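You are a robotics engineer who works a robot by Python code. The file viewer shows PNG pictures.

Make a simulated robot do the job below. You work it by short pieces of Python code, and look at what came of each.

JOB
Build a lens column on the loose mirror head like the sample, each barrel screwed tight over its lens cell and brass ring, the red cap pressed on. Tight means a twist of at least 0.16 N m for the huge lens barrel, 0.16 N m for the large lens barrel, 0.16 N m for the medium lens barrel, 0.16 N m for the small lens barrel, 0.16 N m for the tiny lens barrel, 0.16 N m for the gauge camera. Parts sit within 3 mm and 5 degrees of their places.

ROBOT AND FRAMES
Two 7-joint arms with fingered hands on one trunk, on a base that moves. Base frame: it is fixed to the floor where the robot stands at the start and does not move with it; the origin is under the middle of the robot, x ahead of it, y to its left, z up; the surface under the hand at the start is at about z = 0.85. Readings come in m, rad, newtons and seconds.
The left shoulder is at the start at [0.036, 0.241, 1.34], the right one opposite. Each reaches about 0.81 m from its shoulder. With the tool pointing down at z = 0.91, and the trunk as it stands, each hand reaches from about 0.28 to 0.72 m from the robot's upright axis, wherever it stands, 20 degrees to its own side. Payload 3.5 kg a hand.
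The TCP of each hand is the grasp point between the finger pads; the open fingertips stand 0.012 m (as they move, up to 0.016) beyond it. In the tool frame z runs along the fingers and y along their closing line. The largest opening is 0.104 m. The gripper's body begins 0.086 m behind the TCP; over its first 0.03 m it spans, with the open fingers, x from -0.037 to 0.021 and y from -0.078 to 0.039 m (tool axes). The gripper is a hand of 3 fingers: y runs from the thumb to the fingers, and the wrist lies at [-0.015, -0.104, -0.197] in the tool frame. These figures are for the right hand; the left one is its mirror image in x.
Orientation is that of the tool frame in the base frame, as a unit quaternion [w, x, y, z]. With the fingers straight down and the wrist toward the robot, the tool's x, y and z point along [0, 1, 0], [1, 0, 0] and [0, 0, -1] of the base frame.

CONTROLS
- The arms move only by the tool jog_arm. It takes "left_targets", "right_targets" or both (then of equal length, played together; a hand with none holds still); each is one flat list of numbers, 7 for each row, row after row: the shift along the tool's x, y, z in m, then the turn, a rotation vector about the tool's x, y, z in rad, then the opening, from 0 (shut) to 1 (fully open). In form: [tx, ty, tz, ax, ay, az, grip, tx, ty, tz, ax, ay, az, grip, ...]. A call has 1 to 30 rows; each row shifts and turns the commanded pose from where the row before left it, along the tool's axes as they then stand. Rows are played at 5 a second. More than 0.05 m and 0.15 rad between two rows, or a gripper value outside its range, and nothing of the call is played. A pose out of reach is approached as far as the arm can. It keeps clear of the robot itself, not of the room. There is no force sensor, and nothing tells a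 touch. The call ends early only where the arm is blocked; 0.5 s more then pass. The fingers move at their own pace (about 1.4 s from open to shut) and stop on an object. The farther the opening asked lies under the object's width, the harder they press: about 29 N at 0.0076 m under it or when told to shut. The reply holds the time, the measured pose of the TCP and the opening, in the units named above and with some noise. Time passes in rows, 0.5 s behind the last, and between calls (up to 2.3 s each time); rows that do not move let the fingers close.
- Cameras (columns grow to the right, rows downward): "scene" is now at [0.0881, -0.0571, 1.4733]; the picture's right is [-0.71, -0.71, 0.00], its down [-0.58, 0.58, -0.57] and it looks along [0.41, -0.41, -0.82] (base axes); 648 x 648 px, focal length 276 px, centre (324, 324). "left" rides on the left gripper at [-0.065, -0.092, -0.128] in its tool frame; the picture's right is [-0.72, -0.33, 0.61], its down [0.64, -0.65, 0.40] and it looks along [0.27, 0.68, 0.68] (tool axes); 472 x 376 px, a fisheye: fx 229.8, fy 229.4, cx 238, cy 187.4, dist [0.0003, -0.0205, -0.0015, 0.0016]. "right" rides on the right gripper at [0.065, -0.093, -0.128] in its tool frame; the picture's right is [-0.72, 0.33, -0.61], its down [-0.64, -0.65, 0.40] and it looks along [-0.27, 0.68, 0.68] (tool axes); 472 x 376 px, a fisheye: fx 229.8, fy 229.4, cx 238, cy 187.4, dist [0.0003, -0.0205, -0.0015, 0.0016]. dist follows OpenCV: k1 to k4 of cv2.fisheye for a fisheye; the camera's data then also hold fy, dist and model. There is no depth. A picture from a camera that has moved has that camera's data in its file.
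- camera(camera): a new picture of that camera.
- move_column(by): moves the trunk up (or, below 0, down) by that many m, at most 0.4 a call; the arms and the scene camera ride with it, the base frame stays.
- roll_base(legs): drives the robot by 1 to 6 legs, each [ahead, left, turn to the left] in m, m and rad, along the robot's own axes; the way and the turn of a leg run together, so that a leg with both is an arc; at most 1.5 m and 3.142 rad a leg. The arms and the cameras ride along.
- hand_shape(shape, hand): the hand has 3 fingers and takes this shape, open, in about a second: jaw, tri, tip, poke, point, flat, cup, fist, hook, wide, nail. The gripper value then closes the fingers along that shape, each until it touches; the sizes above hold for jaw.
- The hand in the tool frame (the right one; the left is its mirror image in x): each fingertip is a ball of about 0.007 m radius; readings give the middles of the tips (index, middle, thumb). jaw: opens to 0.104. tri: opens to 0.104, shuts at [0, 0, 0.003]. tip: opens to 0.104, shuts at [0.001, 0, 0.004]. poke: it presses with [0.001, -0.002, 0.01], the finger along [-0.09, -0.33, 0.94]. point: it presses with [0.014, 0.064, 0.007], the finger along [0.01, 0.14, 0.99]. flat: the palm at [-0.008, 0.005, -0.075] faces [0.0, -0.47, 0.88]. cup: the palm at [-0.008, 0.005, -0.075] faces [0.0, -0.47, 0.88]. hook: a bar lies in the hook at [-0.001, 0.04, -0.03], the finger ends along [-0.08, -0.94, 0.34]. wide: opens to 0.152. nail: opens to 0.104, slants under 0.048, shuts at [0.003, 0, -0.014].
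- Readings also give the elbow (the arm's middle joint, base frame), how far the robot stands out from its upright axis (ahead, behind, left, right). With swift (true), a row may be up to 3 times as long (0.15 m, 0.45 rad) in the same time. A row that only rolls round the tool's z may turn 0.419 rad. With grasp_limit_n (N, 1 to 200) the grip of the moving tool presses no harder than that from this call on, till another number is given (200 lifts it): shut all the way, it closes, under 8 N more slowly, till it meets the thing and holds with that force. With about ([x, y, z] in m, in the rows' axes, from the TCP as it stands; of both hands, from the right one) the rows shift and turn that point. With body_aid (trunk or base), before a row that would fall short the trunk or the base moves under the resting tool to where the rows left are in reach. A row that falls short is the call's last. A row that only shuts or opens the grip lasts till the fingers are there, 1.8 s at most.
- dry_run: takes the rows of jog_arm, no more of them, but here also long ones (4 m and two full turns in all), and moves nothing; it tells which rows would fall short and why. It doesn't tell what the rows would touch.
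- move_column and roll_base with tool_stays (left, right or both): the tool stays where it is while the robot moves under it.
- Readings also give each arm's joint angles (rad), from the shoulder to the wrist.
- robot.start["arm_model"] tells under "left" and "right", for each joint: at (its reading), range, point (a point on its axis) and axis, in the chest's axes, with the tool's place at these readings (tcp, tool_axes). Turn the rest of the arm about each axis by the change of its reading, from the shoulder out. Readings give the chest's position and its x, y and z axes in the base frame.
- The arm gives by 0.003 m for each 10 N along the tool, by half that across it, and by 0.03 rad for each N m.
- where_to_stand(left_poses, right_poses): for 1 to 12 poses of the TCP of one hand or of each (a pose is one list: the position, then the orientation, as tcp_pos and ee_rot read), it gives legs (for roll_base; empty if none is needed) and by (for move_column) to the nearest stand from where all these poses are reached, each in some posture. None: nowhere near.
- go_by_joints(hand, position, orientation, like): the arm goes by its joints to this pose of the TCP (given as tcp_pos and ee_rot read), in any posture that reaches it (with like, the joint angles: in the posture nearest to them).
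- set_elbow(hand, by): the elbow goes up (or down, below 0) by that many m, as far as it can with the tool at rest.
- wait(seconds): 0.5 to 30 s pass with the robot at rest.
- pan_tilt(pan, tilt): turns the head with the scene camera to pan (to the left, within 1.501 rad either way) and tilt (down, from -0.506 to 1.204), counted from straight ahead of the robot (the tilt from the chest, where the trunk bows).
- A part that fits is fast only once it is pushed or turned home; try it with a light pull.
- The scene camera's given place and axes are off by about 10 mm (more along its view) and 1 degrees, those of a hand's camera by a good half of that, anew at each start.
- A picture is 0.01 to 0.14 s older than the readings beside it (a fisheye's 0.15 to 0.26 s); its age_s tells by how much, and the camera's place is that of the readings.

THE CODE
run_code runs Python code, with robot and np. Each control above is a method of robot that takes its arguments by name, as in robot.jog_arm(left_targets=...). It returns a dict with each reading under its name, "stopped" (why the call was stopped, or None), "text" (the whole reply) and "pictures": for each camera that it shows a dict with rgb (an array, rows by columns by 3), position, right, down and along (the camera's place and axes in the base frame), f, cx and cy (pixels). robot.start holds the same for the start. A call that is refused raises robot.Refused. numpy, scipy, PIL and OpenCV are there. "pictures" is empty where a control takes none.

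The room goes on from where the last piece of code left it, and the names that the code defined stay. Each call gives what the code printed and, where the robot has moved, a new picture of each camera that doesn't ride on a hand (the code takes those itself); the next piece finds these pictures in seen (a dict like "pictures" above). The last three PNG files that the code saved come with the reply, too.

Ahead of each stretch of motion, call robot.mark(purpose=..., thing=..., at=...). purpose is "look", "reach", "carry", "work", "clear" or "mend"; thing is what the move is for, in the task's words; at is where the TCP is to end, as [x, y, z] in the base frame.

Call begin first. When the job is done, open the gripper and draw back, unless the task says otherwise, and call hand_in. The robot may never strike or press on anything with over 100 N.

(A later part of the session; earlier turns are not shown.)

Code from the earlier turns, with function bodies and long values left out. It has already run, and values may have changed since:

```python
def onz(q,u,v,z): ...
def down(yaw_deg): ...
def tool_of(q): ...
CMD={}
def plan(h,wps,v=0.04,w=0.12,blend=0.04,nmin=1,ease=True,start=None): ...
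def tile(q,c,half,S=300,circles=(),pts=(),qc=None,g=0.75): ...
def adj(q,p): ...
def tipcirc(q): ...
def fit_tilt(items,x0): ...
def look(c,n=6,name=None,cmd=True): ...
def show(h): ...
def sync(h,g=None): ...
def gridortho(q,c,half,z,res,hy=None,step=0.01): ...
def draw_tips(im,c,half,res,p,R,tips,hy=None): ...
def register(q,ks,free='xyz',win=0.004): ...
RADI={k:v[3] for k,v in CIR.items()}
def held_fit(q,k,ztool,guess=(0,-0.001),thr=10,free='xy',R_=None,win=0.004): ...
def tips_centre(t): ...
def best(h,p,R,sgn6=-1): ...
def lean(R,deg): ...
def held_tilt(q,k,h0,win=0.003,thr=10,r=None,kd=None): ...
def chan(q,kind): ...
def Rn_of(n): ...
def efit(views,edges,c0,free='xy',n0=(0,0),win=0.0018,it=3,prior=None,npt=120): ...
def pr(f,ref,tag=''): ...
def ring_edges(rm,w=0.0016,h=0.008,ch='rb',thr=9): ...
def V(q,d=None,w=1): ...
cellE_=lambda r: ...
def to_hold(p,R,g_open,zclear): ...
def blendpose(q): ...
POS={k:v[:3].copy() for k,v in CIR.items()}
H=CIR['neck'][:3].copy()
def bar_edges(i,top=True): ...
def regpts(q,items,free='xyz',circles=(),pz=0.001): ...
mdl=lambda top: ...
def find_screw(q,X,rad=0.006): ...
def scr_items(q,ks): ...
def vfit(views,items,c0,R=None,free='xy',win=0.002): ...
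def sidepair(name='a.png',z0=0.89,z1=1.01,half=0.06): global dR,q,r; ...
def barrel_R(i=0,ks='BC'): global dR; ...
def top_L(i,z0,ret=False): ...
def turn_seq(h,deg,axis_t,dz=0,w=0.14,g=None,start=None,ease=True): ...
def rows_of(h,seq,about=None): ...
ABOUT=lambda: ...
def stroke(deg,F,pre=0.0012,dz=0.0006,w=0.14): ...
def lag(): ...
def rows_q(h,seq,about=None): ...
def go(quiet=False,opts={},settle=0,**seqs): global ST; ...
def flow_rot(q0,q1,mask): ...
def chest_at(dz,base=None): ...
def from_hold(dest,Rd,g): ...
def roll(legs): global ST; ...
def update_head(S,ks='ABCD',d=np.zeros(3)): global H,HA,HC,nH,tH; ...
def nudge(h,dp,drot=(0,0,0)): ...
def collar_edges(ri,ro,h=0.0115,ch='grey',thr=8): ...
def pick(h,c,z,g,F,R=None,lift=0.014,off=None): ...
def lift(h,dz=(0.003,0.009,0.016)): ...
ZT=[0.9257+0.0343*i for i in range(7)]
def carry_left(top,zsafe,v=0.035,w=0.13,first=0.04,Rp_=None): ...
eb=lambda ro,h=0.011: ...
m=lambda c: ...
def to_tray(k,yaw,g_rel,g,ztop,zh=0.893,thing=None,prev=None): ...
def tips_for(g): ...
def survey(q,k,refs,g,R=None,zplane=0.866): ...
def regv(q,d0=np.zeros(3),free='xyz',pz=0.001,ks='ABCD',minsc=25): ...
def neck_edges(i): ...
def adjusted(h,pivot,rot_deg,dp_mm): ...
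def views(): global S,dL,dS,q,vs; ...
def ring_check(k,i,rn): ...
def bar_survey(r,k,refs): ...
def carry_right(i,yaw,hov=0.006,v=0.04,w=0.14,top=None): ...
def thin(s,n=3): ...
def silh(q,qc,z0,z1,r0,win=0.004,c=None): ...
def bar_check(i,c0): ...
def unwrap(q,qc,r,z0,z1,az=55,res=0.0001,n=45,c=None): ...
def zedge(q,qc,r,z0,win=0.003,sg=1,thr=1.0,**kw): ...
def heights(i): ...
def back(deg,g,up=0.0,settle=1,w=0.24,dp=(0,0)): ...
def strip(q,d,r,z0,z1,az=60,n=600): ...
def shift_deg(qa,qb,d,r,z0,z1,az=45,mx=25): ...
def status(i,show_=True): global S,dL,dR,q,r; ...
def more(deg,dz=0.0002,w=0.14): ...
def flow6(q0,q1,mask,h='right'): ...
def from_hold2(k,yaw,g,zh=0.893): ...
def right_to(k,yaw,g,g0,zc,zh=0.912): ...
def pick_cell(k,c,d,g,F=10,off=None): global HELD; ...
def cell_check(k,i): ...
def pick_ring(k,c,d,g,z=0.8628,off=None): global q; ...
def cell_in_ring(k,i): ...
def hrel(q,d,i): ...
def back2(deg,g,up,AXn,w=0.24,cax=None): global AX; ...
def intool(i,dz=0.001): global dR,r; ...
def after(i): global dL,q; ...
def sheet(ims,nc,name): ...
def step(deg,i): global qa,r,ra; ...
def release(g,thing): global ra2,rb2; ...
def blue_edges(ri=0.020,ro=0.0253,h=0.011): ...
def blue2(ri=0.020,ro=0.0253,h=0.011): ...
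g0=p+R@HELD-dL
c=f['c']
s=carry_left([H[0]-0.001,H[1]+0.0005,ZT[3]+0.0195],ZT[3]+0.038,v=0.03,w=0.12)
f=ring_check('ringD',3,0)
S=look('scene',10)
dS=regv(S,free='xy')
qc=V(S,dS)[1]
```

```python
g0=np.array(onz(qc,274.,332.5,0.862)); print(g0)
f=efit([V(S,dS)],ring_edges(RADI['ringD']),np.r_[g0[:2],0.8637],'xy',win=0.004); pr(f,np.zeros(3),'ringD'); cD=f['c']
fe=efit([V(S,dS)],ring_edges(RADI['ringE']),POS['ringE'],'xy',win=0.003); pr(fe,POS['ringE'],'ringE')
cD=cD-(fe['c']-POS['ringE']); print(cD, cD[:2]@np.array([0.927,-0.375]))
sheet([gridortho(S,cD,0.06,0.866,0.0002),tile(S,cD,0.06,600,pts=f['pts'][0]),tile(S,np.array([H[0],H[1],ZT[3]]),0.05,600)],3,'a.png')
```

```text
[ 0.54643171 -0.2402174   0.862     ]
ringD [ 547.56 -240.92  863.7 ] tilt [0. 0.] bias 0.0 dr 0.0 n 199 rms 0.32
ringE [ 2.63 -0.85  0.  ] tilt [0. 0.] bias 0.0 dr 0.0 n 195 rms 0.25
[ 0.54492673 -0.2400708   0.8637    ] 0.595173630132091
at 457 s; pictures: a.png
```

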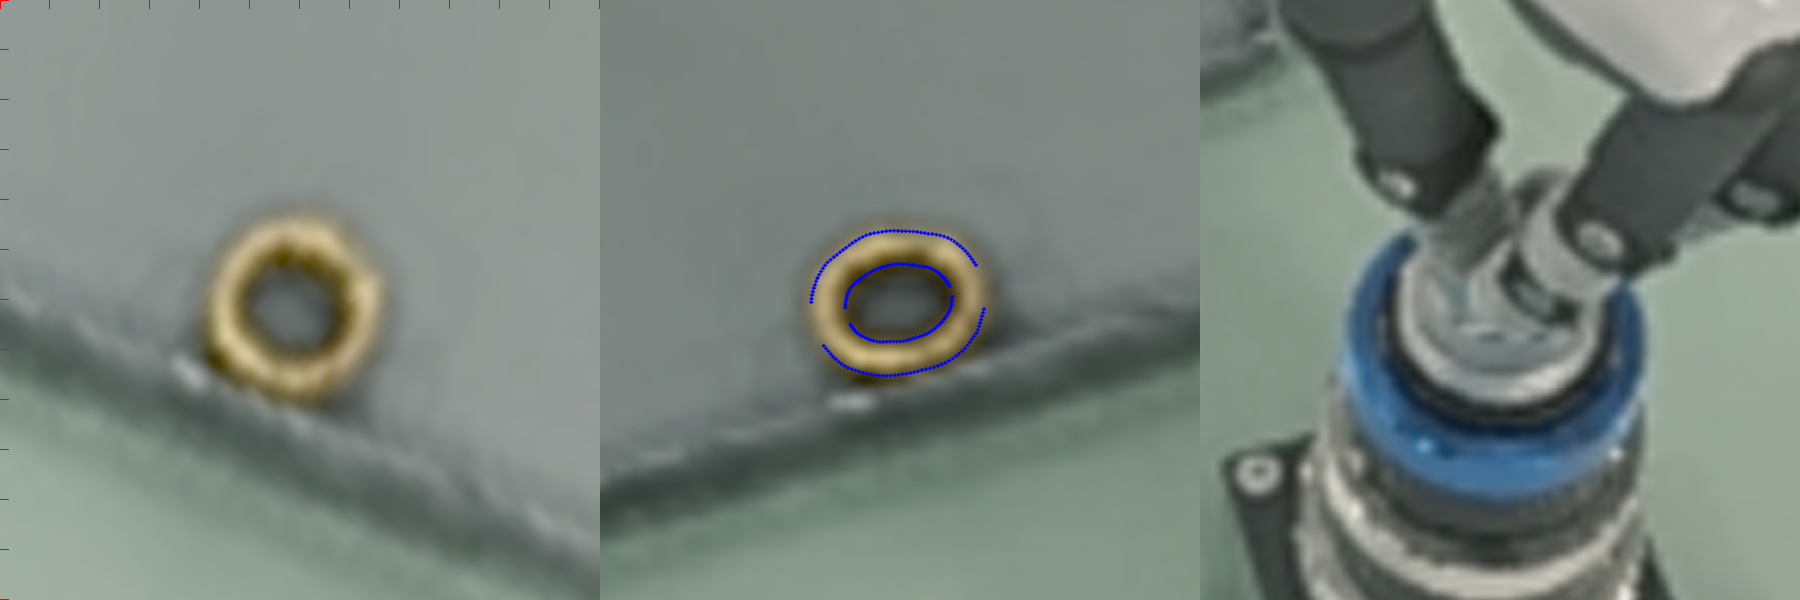

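```python
POS['ringD']=cD.copy()
p,R,_=CMD['left']; yaw=-112; Rk=down(yaw); pk=cD.copy(); zs=ZT[3]+0.036; dd=np.r_[(pk-p)[:2]/np.linalg.norm((pk-p)[:2]),0]
s=plan('left',[([p[0],p[1],zs],None,None),(np.r_[p[:2],zs+0.002]+0.07*dd,down(-148),0.3),([pk[0],pk[1],0.93],Rk,1.0),([pk[0],pk[1],0.895],Rk,1.0)],v=0.04,w=0.14,blend=0.02)
robot.mark(purpose="mend",thing="small brass ring",at=[float(pk[0]),float(pk[1]),0.856])
go(left=s,settle=0,quiet=True)
ST=robot.hand_shape(shape='nail',hand='left'); print(ST['text'])
p,R,_=CMD['left']
go(left=[(p-[0,0,0.004],R,0.7),(p-[0,0,0.010],R,0.42),(p-[0,0,0.015],R,0.42)],settle=4)
q=look('left',8); S=look('scene',8); r=look('right',4)
sheet([tile(q,CMD['left'][0],0.07,750,circles=tipcirc(q)),tile(S,CMD['left'][0]+[0,0,.03],0.08,750)],2,'a.png')
```

```text
t: 460.0
left_tcp_pos: [0.5473, -0.2401, 0.8961]
left_ee_rot: [-0.001, 0.982, -0.191, 0.0]
left_width: 0.0936
left_shape: nail
left_fingertips: [[-0.0009, 0.0544, 0.0042], [0.0084, -0.0034, -0.0415], [0.0, -0.0587, 0.0009]]
left_joint angles: [1.339, 1.009, -1.539, 1.854, 1.429, -0.731, -0.19]
left_elbow: [0.6422, 0.1183, 1.1529]
right_tcp_pos: [0.2743, -0.5264, 0.9118]
right_ee_rot: [0.001, 0.769, 0.639, -0.001]
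right_width: 0.0479
right_shape: jaw
right_fingertips: [[0.0061, 0.0312, 0.0038], [-0.0107, 0.0308, 0.0042], [0.0, -0.0317, 0.0033]]
right_joint angles: [1.737, 0.808, -2.005, 1.62, 1.546, -0.525, 0.056]
right_elbow: [-0.0802, -0.4528, 1.2147]
trunk travel left (down, up): [-0.314, 0.44]
robot x, y, heading: [0.1131, 0.0356, -0.957]
stands out: [0.614, 0.24, 0.546, 0.515]
chest position: [0.1376, 0.0017, 1.2196]
chest axes: [[0.572, -0.8119, -0.1165], [0.8175, 0.576, 0.0], [0.0671, -0.0953, 0.9932]]
head pan, tilt: [0.199, 0.902]
left t 461.9 cmd [ 0.5449 -0.2401  0.88  ] read-cmd [1.8 1.  0.4] cam-cmd [ 2.4  1.4 -0.4] rot [-0.03  0.01 -0.07] yaw -112.1 w 0.0406
   tips [[-0.0011, 0.0262, -0.0135], [0.0097, -0.0048, -0.0511], [-0.0012, -0.0284, -0.015]] q [1.33, 0.997, -1.578, 1.834, 1.419, -0.689, -0.195] elb [0.6412, 0.1186, 1.1541]
at 462 s; pictures: scene, a.png
```

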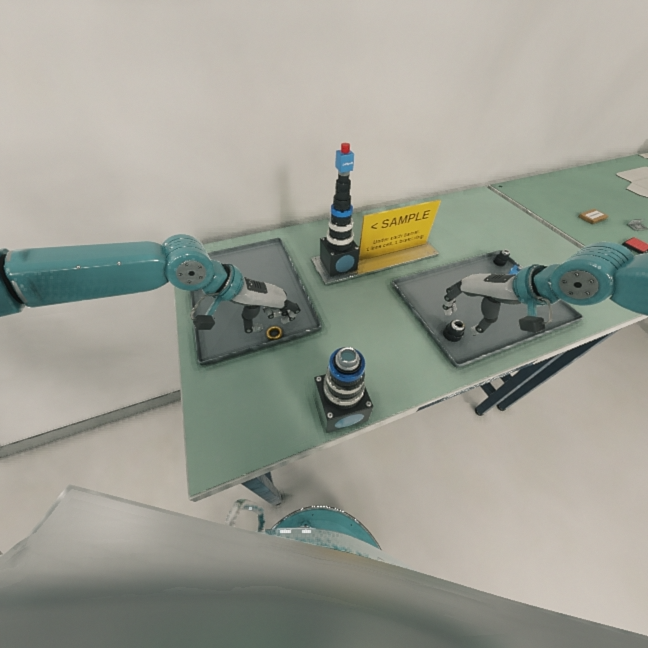

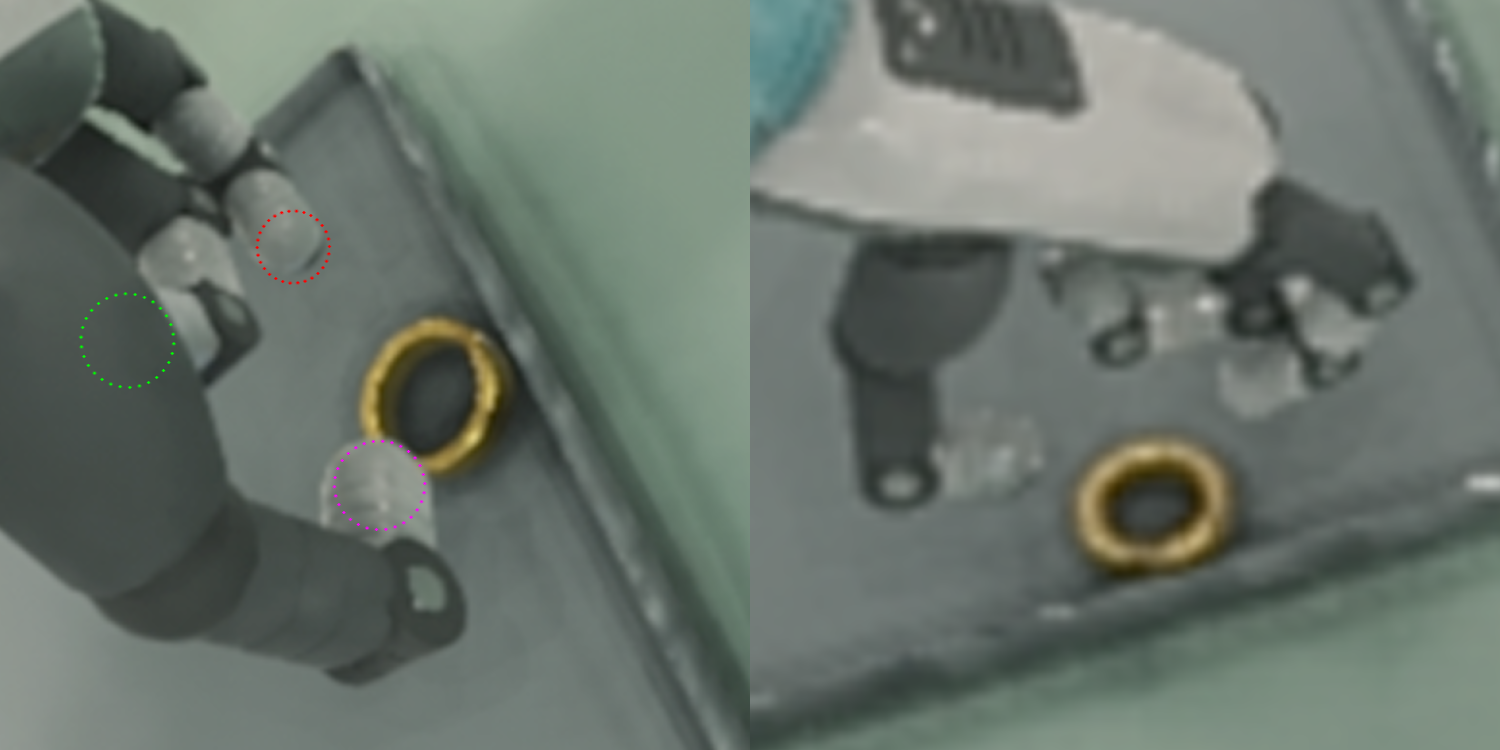

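```python
f=efit([V(q)],ring_edges(RADI['ringD']),cD,'xy',win=0.003); pr(f,cD,'ringD'); c=f['c']
Rk=CMD['left'][1]; NO=np.array([-0.0008,-0.001,0]); pg=c-Rk@NO; pg[2]=0.8492
s=plan('left',[(pg+[0,0,0.018],Rk,0.42),(pg+[0,0,0.004],Rk,0.42)],v=0.009,blend=0.004)+[(pg+[0,0,0.002],Rk,0.42),(pg,Rk,0.42)]
go(left=s,settle=3)
q=look('left',8); S=look('scene',8)
f=efit([V(q)],ring_edges(RADI['ringD']),c,'xyz',win=0.002); pr(f,c,'ringD'); print('in tool',np.round(Rk.T@(f['c']-CMD['left'][0])*1e3,1))
sheet([tile(q,c,0.05,750,circles=tipcirc(q)),tile(S,c,0.06,750)],2,'a.png')
```

```text
ringD [-0.03 -0.28  0.  ] tilt [0. 0.] bias 0.0 dr 0.0 n 88 rms 0.3
left t 464.0 cmd [ 0.5453 -0.2415  0.8492] read-cmd [ 0.8  2.4 -0.2] cam-cmd [0.3 0.3 0.5] rot [-0.14 -0.01 -0.01] yaw -112.0 w 0.0427
   tips [[-0.0011, 0.0285, -0.0142], [0.0097, -0.0043, -0.0473], [-0.0012, -0.0295, -0.0153]] q [1.271, 0.963, -1.592, 1.777, 1.389, -0.632, -0.218] elb [0.6392, 0.1132, 1.1398]
ringD [ 1.25 -1.51 -1.12] tilt [0. 0.] bias 0.0 dr 0.0 n 100 rms 0.26
in tool [  0.9  -0.  -13.4]
at 464 s; pictures: scene, a.png
```

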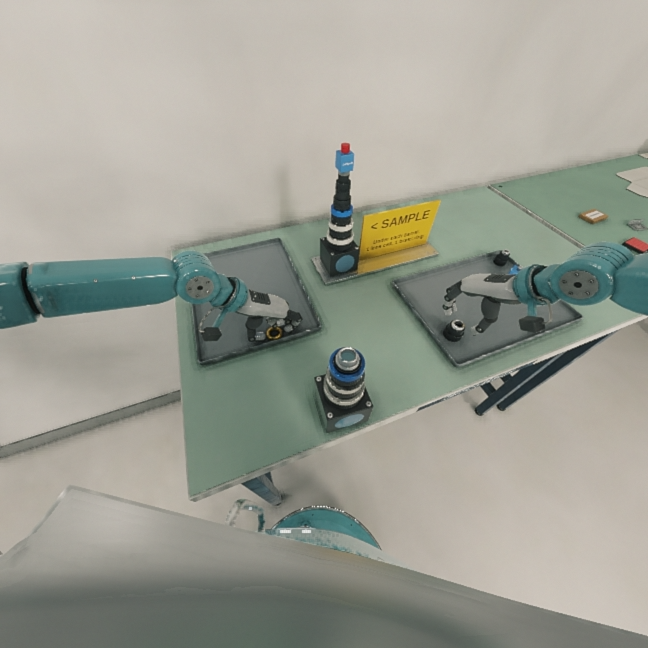

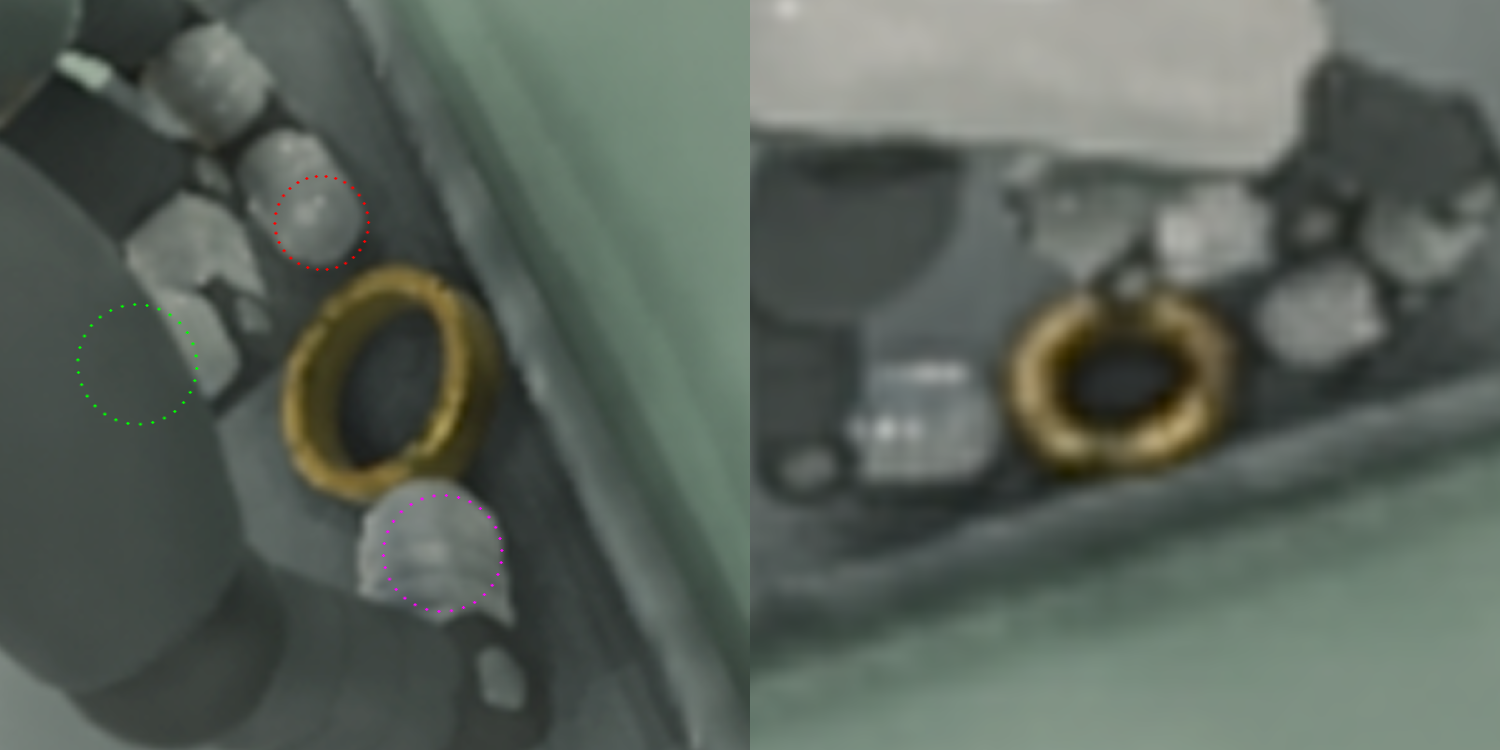

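```python
p,R,g=CMD['left']; p1=p+R@np.array([0.0012,0.0003,0])
go(left=[(p1-[0,0,0.0008],R,g),(p1-[0,0,0.0022],R,g)],settle=2)
q=look('left',8); S=look('scene',8)
for fr in ('xy','xyz'):
    f=efit([V(q)],ring_edges(RADI['ringD']),c,fr,win=0.002); pr(f,c,'ringD'); print('in tool',np.round(Rk.T@(f['c']-CMD['left'][0])*1e3,1))
sheet([tile(q,c,0.05,750,circles=tipcirc(q)),tile(S,c,0.06,750)],2,'a.png')
```

```text
left t 464.9 cmd [ 0.5463 -0.2423  0.847 ] read-cmd [1.9 0.6 0.8] cam-cmd [0.9 0.7 0.8] rot [-0.23  0.06 -0.02] yaw -112.0 w 0.0428
   tips [[-0.0011, 0.0285, -0.0142], [0.0097, -0.0043, -0.0473], [-0.0012, -0.0295, -0.0153]] q [1.267, 0.96, -1.592, 1.766, 1.395, -0.628, -0.227] elb [0.6371, 0.1126, 1.1372]
ringD [0.6  0.39 0.  ] tilt [0. 0.] bias 0.0 dr 0.0 n 97 rms 0.33
in tool [ -1.6  -1.8 -16.7]
ringD [ 1.14 -1.35 -1.77] tilt [0. 0.] bias 0.0 dr 0.0 n 103 rms 0.26
in tool [ -0.4  -0.4 -14.9]
at 465 s; pictures: scene, a.png
```

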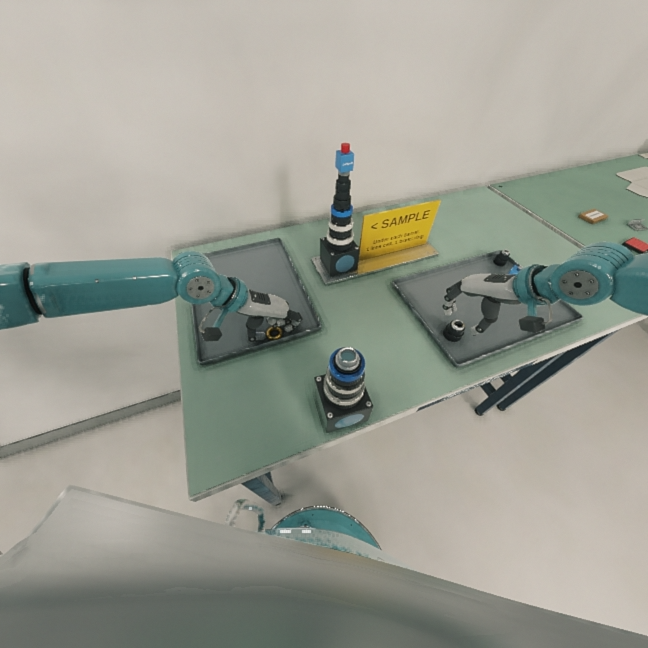

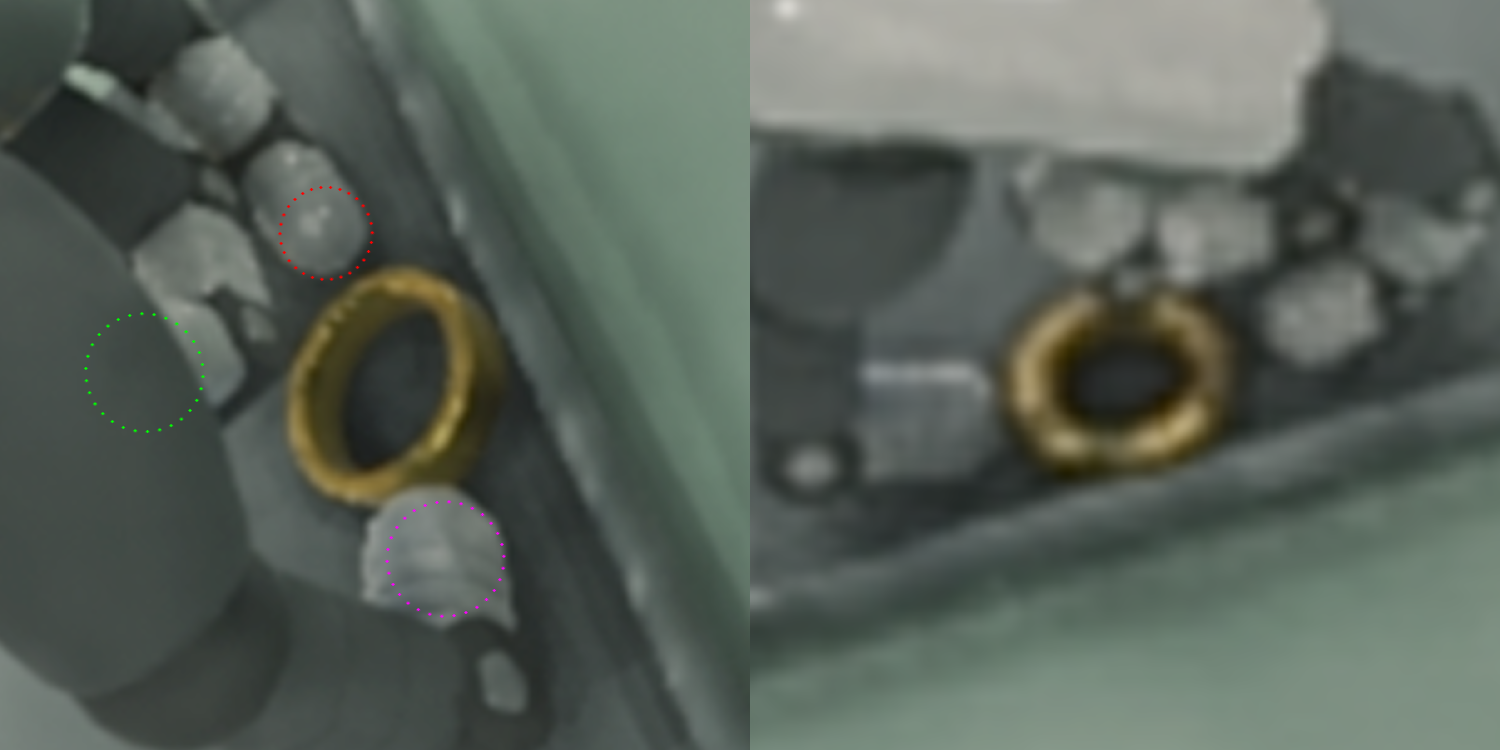

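```python
p,R,g=CMD['left']; p1=p-[0,0,0.0006]
go(left=[(p1,R,g),(p1,R,0.0)],opts=dict(grasp_limit_n=5),settle=1)
q0=look('left',8); S0=look('scene',8)
go(left=[(p1+[0,0,z],R,0.0) for z in (0.005,0.012,0.020)],settle=2)
q=look('left',8); S=look('scene',8)
for nm,qq in (('floor',q0),('lifted',q)):
    p,R=tool_of(qq)
    for fr in ('xy','xyab','xyzab'):
        f=efit([V(qq)],ring_edges(RADI['ringD']),p+R@np.array([-0.001,-0.001,-0.0155]),fr,win=0.0025); print(nm,fr,np.round(R.T@(f['c']-p)*1e3,2),f['tilt'],f['n'],f['rms'])
sheet([tile(q0,tool_of(q0)[0]+[0,0,.012],0.04,600),tile(q,p+[0,0,.012],0.04,600),tile(S,p+[0,0,.012],0.05,600)],3,'a.png')
```

```text
left t 466.8 cmd [ 0.5463 -0.2423  0.8464] read-cmd [1.6 1.1 1.1] cam-cmd [0.6 1.1 1.1] rot [-0.16  0.06 -0.05] yaw -112.1 w 0.0264
   tips [[-0.0024, 0.0197, -0.0139], [0.0092, -0.0042, -0.054], [-0.0009, -0.0216, -0.0152]] q [1.267, 0.96, -1.592, 1.768, 1.395, -0.628, -0.227] elb [0.6371, 0.1126, 1.1372]
left t 468.0 cmd [ 0.5463 -0.2423  0.8664] read-cmd [ 1.5  0.3 -0.2] cam-cmd [ 1.6  0.8 -0.4] rot [-0.18 -0.01 -0.03] yaw -112.0 w 0.0259
   tips [[-0.002, 0.0205, -0.0128], [0.0085, -0.0037, -0.0576], [-0.0009, -0.0216, -0.0152]] q [1.295, 0.979, -1.573, 1.801, 1.407, -0.668, -0.211] elb [0.6384, 0.116, 1.1416]
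floor xy [ -0.58   0.37 -15.5 ] [0. 0.] 89 0.31
floor xyab [ -0.54   0.38 -15.5 ] [-0.1  0.8] 85 0.26
floor xyzab [  0.36   1.75 -13.89] [-1.   1.5] 87 0.23
lifted xy [ -0.31   0.88 -15.5 ] [0. 0.] 116 0.37
lifted xyab [ -0.4    1.13 -15.5 ] [-2.8 -2.3] 121 0.33
lifted xyzab [  1.01   3.28 -12.74] [-2.3 -0. ] 134 0.24
at 468 s; pictures: scene, a.png
```

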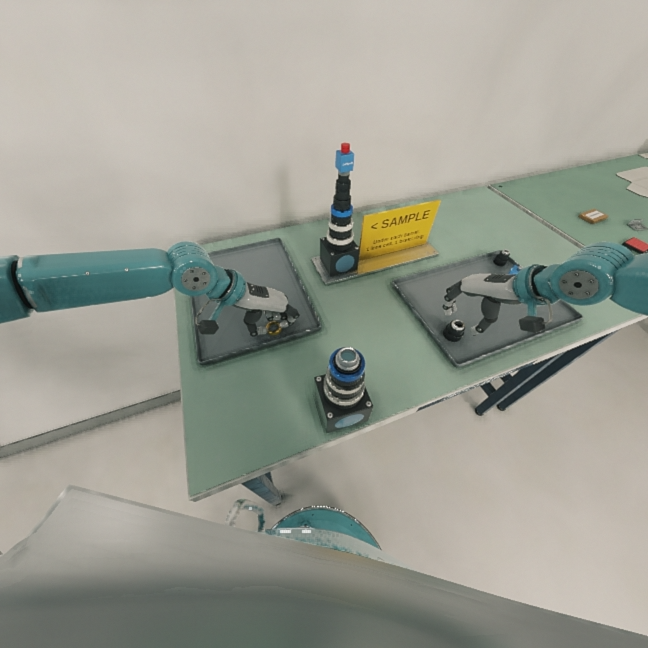

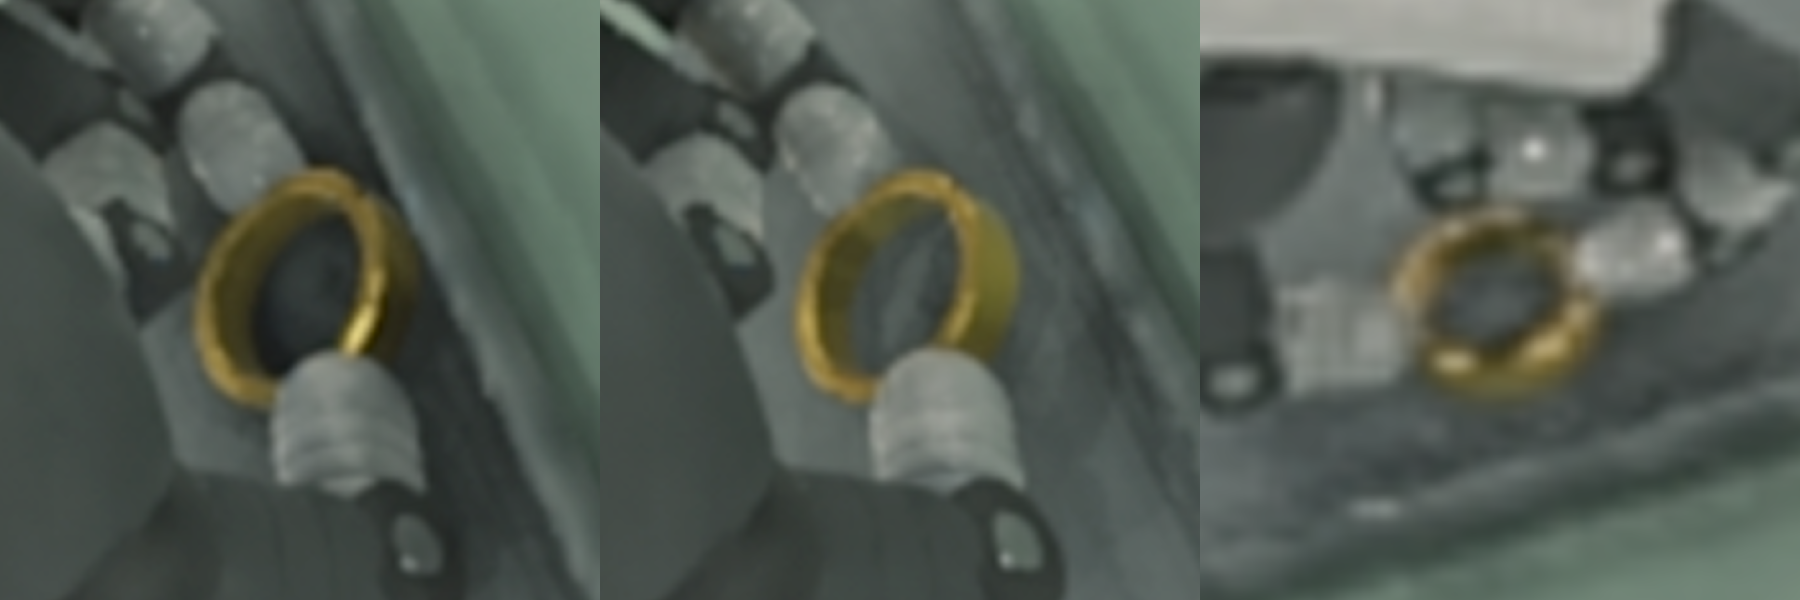

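```python
qa=look('left',12)
ST=robot.wait(seconds=2.5); print(ST['left_fingertips'],ST['left_width'])
qb=look('left',12)
for nm,qq in (('before',qa),('after',qb)):
    p,R=tool_of(qq)
    for fr in ('xy','xyab'):
        f=efit([V(qq)],ring_edges(RADI['ringD']),p+R@np.array([-0.0003,0.001,-0.0152]),fr,win=0.002); print(nm,fr,np.round(R.T@(f['c']-p)*1e3,2),f['tilt'],f['n'],f['rms'])
a=tile(qa,p+[0,0,.012],0.03,600);b=tile(qb,p+[0,0,.012],0.03,600)
sheet([a,b,np.clip(128+4*(a.astype(int)-b),0,255).astype(np.uint8)],3,'a.png')
```

```text
[[-0.002, 0.0205, -0.0128], [0.0076, -0.0033, -0.0566], [-0.0005, -0.0221, -0.0148]] 0.0259
before xy [ -0.16   1.11 -15.2 ] [0. 0.] 120 0.33
before xyab [ -0.27   1.37 -15.2 ] [-2.5 -2. ] 128 0.31
after xy [  0.49   0.77 -15.2 ] [0. 0.] 105 0.38
after xyab [  0.25   1.07 -15.2 ] [-2.4 -1.9] 116 0.35
at 471 s; pictures: scene, a.png
```

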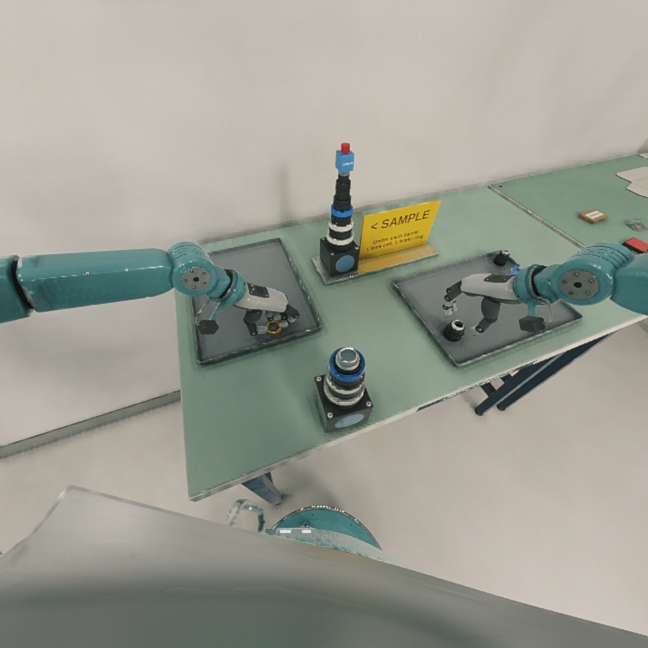

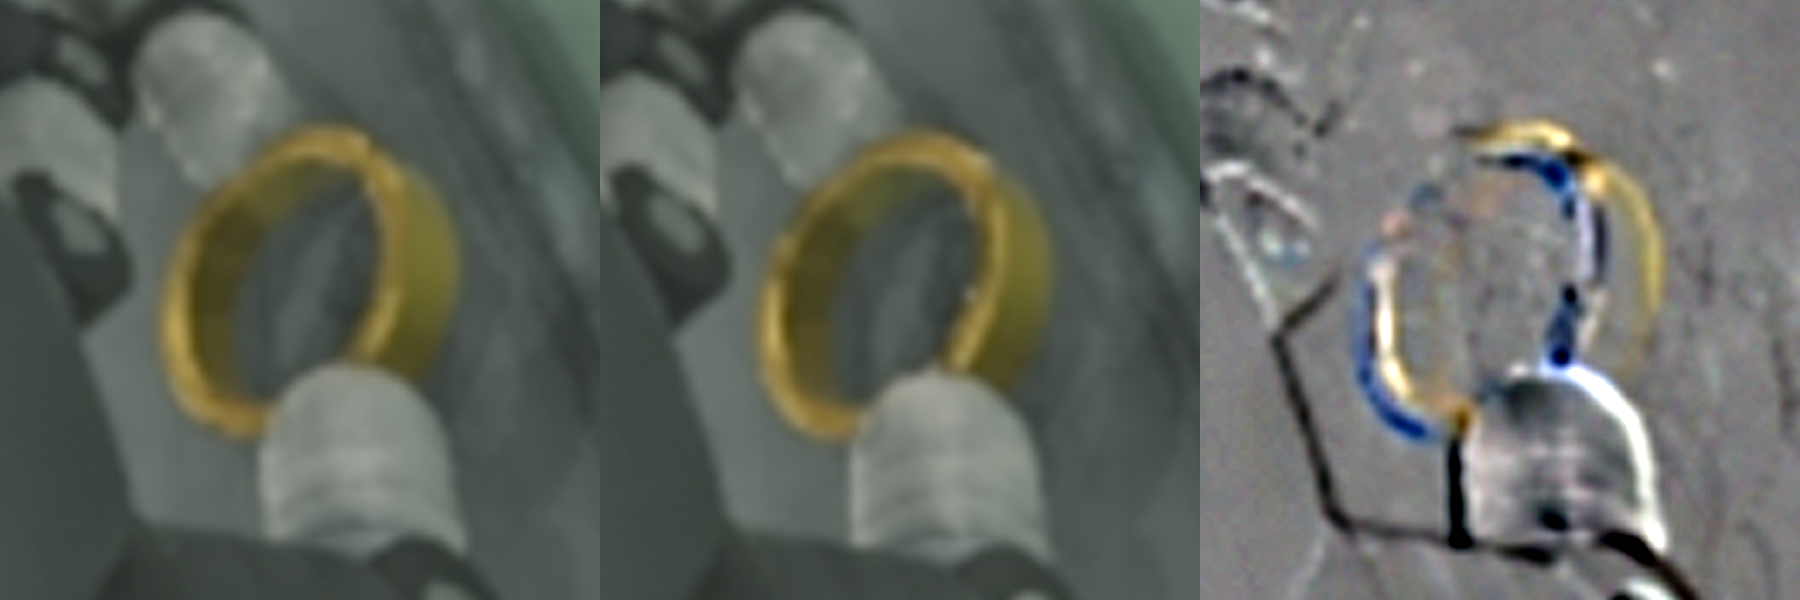

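```python
HELD=np.array([0.0003,0.0009,-0.0152])
robot.mark(purpose="carry",thing="small brass ring",at=[float(H[0]),float(H[1]),1.022])
s=carry_left([H[0]-0.0008,H[1]+0.0007,ZT[3]+0.0200],ZT[3]+0.022,v=0.028,w=0.11,first=0.06); print(len(s))
go(left=s,settle=3); views(); f=ring_check('ringD',3,0); cell_in_ring('cellD',3)
```

```text
15
left t 474.2 cmd [ 0.3295 -0.2297  1.0334] read-cmd [ 0.9  2.5 -0.9] cam-cmd [ 0.7  0.9 -1. ] rot [-0.19 -0.23  0.22] yaw -159.8 w 0.0259
   tips [[-0.002, 0.0205, -0.0128], [0.0076, -0.0033, -0.0566], [-0.0005, -0.0221, -0.0148]] q [1.611, 0.625, -1.431, 2.091, 1.806, -1.086, -0.419] elb [0.6228, -0.0015, 1.1973]
left reg [-0.92 -0.8   0.83] 0.23 {'A': (24, 62), 'B': (5, 10), 'C': (2, 6), 'D': (24, 65)}
scene reg [-0.09 -0.04  0.  ] 0.12 {'A': (24, 46), 'B': (6, 14), 'C': (24, 58), 'D': (24, 66)}
ring xyz [ 0.83  1.48 19.09] tilt [0. 0.] bias 0.0 dr 0.0 n 216 rms 0.41
ring tilt [ 0.38  2.24 20.35] tilt [-1.2 -0.9] bias -0.58 dr 0.0 n 292 rms 0.3
ring bottom [ 0.55  2.36 12.35] in tool [ -0.3   0.4 -16.4]
 only L [ 0.37  2.26 20.35] tilt [-1.2 -0.9] bias -0.82 dr 0.0 n 150 rms 0.25
 only S [ 0.66  2.38 20.35] tilt [-1.2 -0.9] bias -0.32 dr 0.0 n 164 rms 0.26
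cell inner LS [-1.16  2.02 11.18] tilt [0. 0.] bias 0.0 dr 0.0 n 43 rms 0.25
cell ridge LS [-0.49  0.54  8.59] tilt [0. 0.] bias 0.0 dr 0.0 n 19 rms 0.15
neck [-0.02 -0.4   0.33] tilt [0. 0.] bias 0.0 dr 0.0 n 75 rms 0.18
at 474 s; pictures: scene, a.png
```

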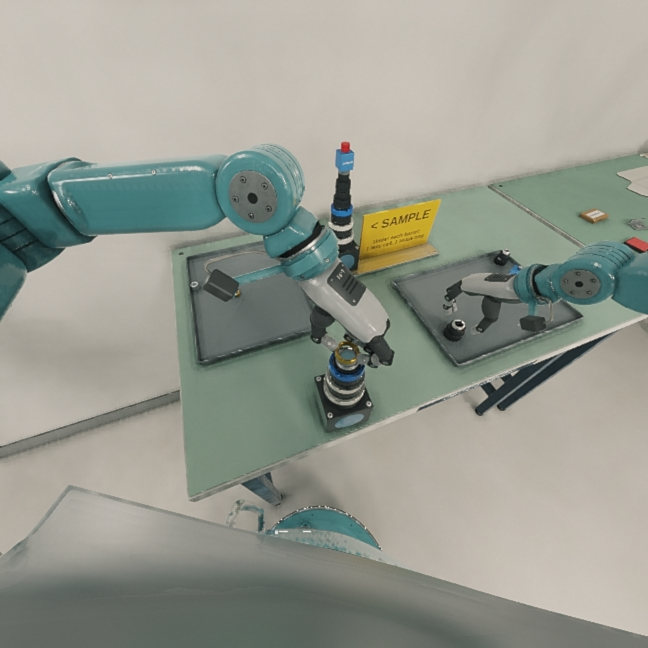

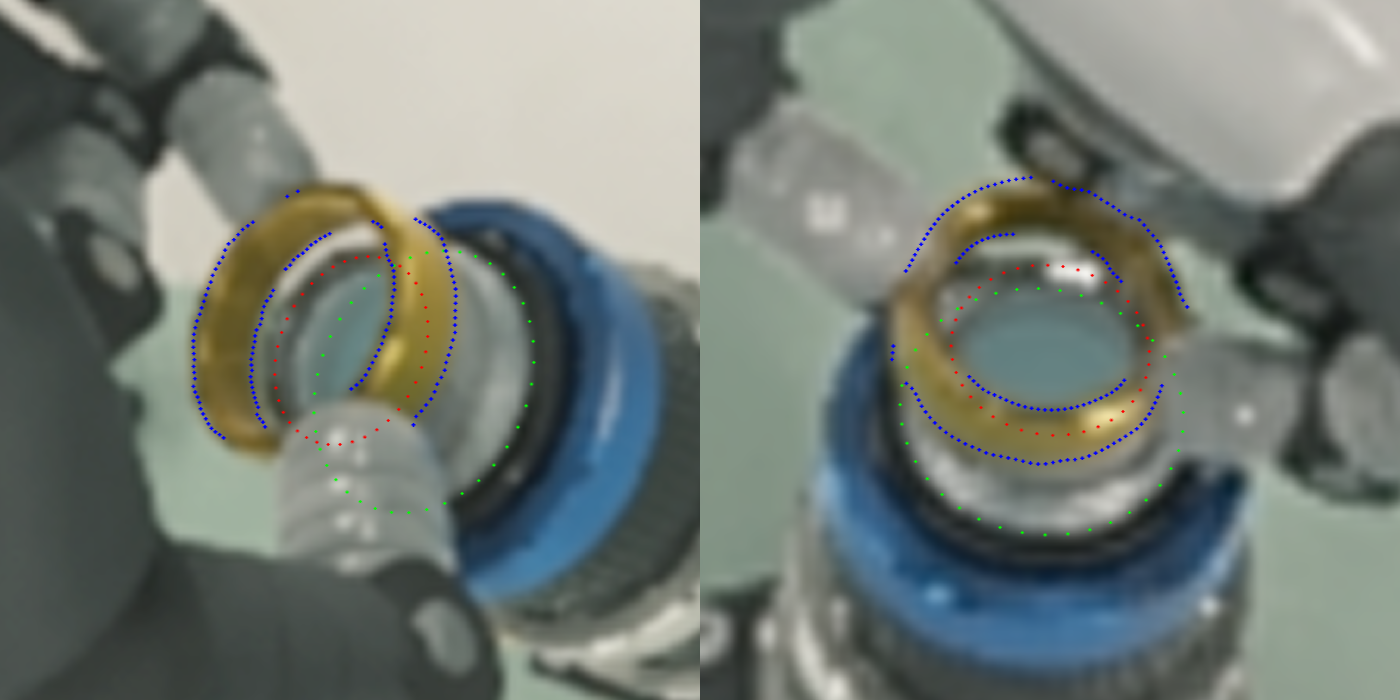

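```python
p,R,g=CMD['left']; p1=p+np.array([-0.0007,-0.0016,0])
go(left=[(p1-[0,0,z],R,0.0) for z in (0.001,0.002)],settle=3); views(); f=ring_check('ringD',3,0); cell_in_ring('cellD',3)
```

```text
left t 475.3 cmd [ 0.3288 -0.2314  1.0314] read-cmd [ 1.   2.6 -1.4] cam-cmd [ 1.4  1.9 -0.1] rot [-0.12 -0.05  0.35] yaw -159.6 w 0.026
   tips [[-0.002, 0.0205, -0.0128], [0.0076, -0.0033, -0.0566], [-0.0022, -0.0227, -0.0151]] q [1.607, 0.62, -1.433, 2.084, 1.803, -1.084, -0.421] elb [0.6193, -0.0028, 1.1969]
left reg [-1.12 -0.33  0.79] 0.29 {'A': (24, 62), 'B': (7, 11), 'C': (2, 2), 'D': (24, 49)}
scene reg [-0.08  0.06  0.  ] 0.12 {'A': (24, 46), 'B': (6, 14), 'C': (24, 59), 'D': (24, 63)}
ring xyz [ 0.07  0.19 18.07] tilt [0. 0.] bias 0.0 dr 0.0 n 196 rms 0.39
ring tilt [-0.17  0.84 18.68] tilt [-2.5 -1.1] bias -0.57 dr 0.0 n 305 rms 0.33
ring bottom [ 0.18  1.   10.68] in tool [ -1.    0.2 -16.7]
 only L [-0.4   0.93 18.68] tilt [-2.5 -1.1] bias -0.84 dr 0.0 n 153 rms 0.26
 only S [ 0.07  0.52 18.68] tilt [-2.5 -1.1] bias -0.36 dr 0.0 n 176 rms 0.25
cell inner LS [-1.12  1.81 10.95] tilt [0. 0.] bias 0.0 dr 0.0 n 51 rms 0.24
cell ridge LS [-1.18  1.75 10.64] tilt [0. 0.] bias 0.0 dr 0.0 n 46 rms 0.27
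neck [ 0.   -0.15  0.39] tilt [0. 0.] bias 0.0 dr 0.0 n 75 rms 0.17
at 475 s; pictures: scene, a.png
```

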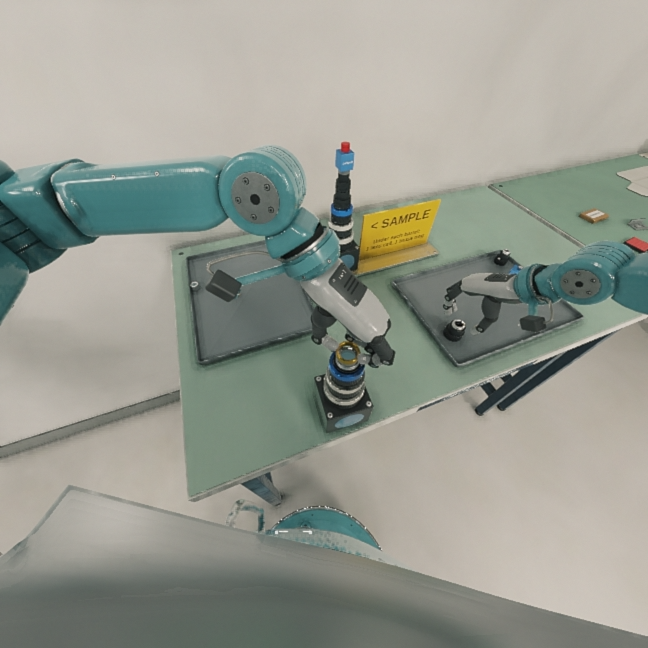

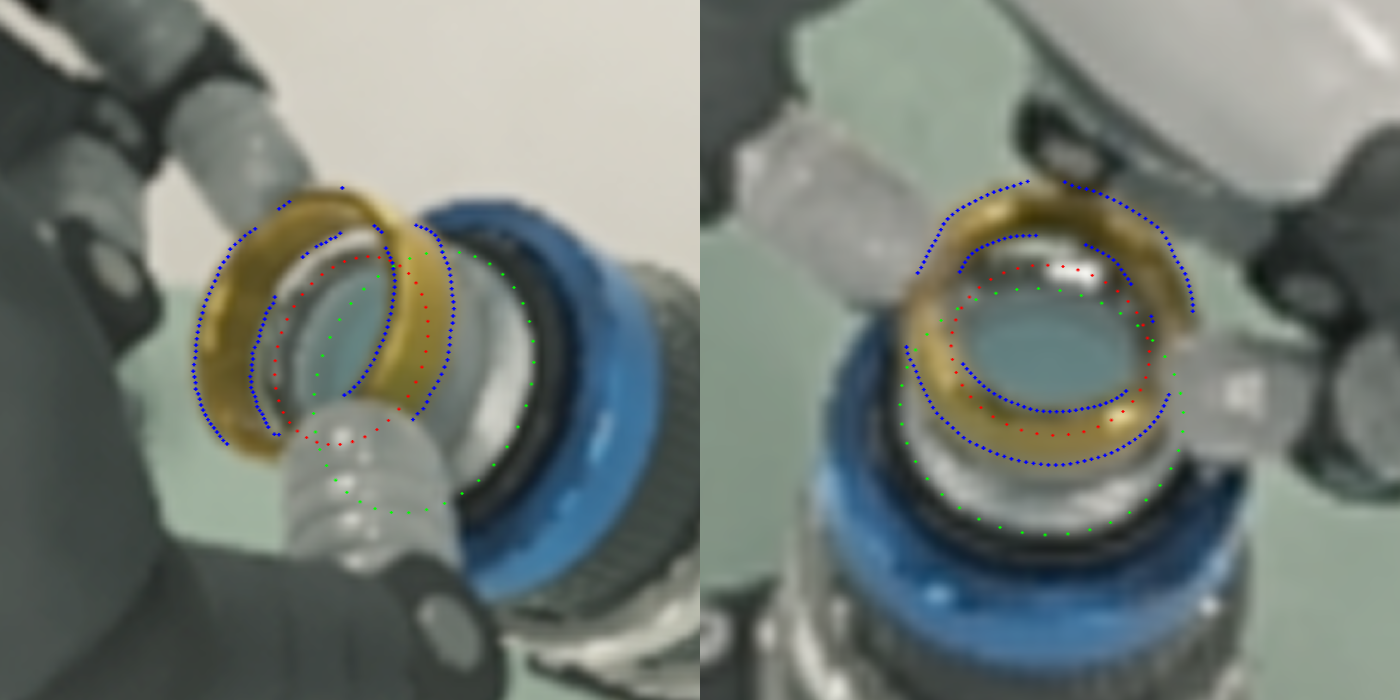

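```python
p,R,g=CMD['left']; p1=p+np.array([-0.0002,-0.0003,0])
go(left=[(p1-[0,0,z],R,0.0) for z in (0.001,0.0022,0.004,0.0065,0.009)],settle=2); views(); f=ring_check('ringD',3,0); cell_in_ring('cellD',3)
```

```text
left t 476.8 cmd [ 0.3286 -0.2316  1.0224] read-cmd [ 1.7  1.4 -0.1] cam-cmd [-0.6  1.8  0.7] rot [-0.17 -0.05  0.25] yaw -159.8 w 0.026
   tips [[-0.002, 0.0205, -0.0128], [0.0076, -0.0033, -0.0566], [-0.0022, -0.0227, -0.0151]] q [1.588, 0.616, -1.445, 2.08, 1.782, -1.072, -0.426] elb [0.6202, -0.004, 1.1929]
left reg [-0.62  0.1   0.76] 0.24 {'A': (24, 61), 'B': (7, 11), 'C': (0, -1), 'D': (24, 57)}
scene reg [-0.09  0.06  0.  ] 0.12 {'A': (24, 44), 'B': (6, 12), 'C': (24, 58), 'D': (24, 62)}
ring xyz [-0.27 -1.41  8.14] tilt [0. 0.] bias 0.0 dr 0.0 n 216 rms 0.35
ring tilt [-0.95 -0.54  9.29] tilt [-5.1 -0.2] bias -0.33 dr 0.0 n 235 rms 0.26
ring bottom [-0.23 -0.5   1.29] in tool [ -0.4   0.5 -16.3]
 only L [-1.46 -0.17  9.29] tilt [-5.1 -0.2] bias -0.69 dr 0.0 n 110 rms 0.32
 only S [-0.74 -1.26  9.29] tilt [-5.1 -0.2] bias -0.28 dr 0.0 n 186 rms 0.32
cell inner LS [-0.13 -0.11  8.77] tilt [0. 0.] bias 0.0 dr 0.0 n 93 rms 0.26
cell ridge LS [ 0.11 -0.2   8.77] tilt [0. 0.] bias 0.0 dr 0.0 n 90 rms 0.21
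neck [ 0.18 -0.42  0.11] tilt [0. 0.] bias 0.0 dr 0.0 n 68 rms 0.11
at 477 s; pictures: scene, a.png
```

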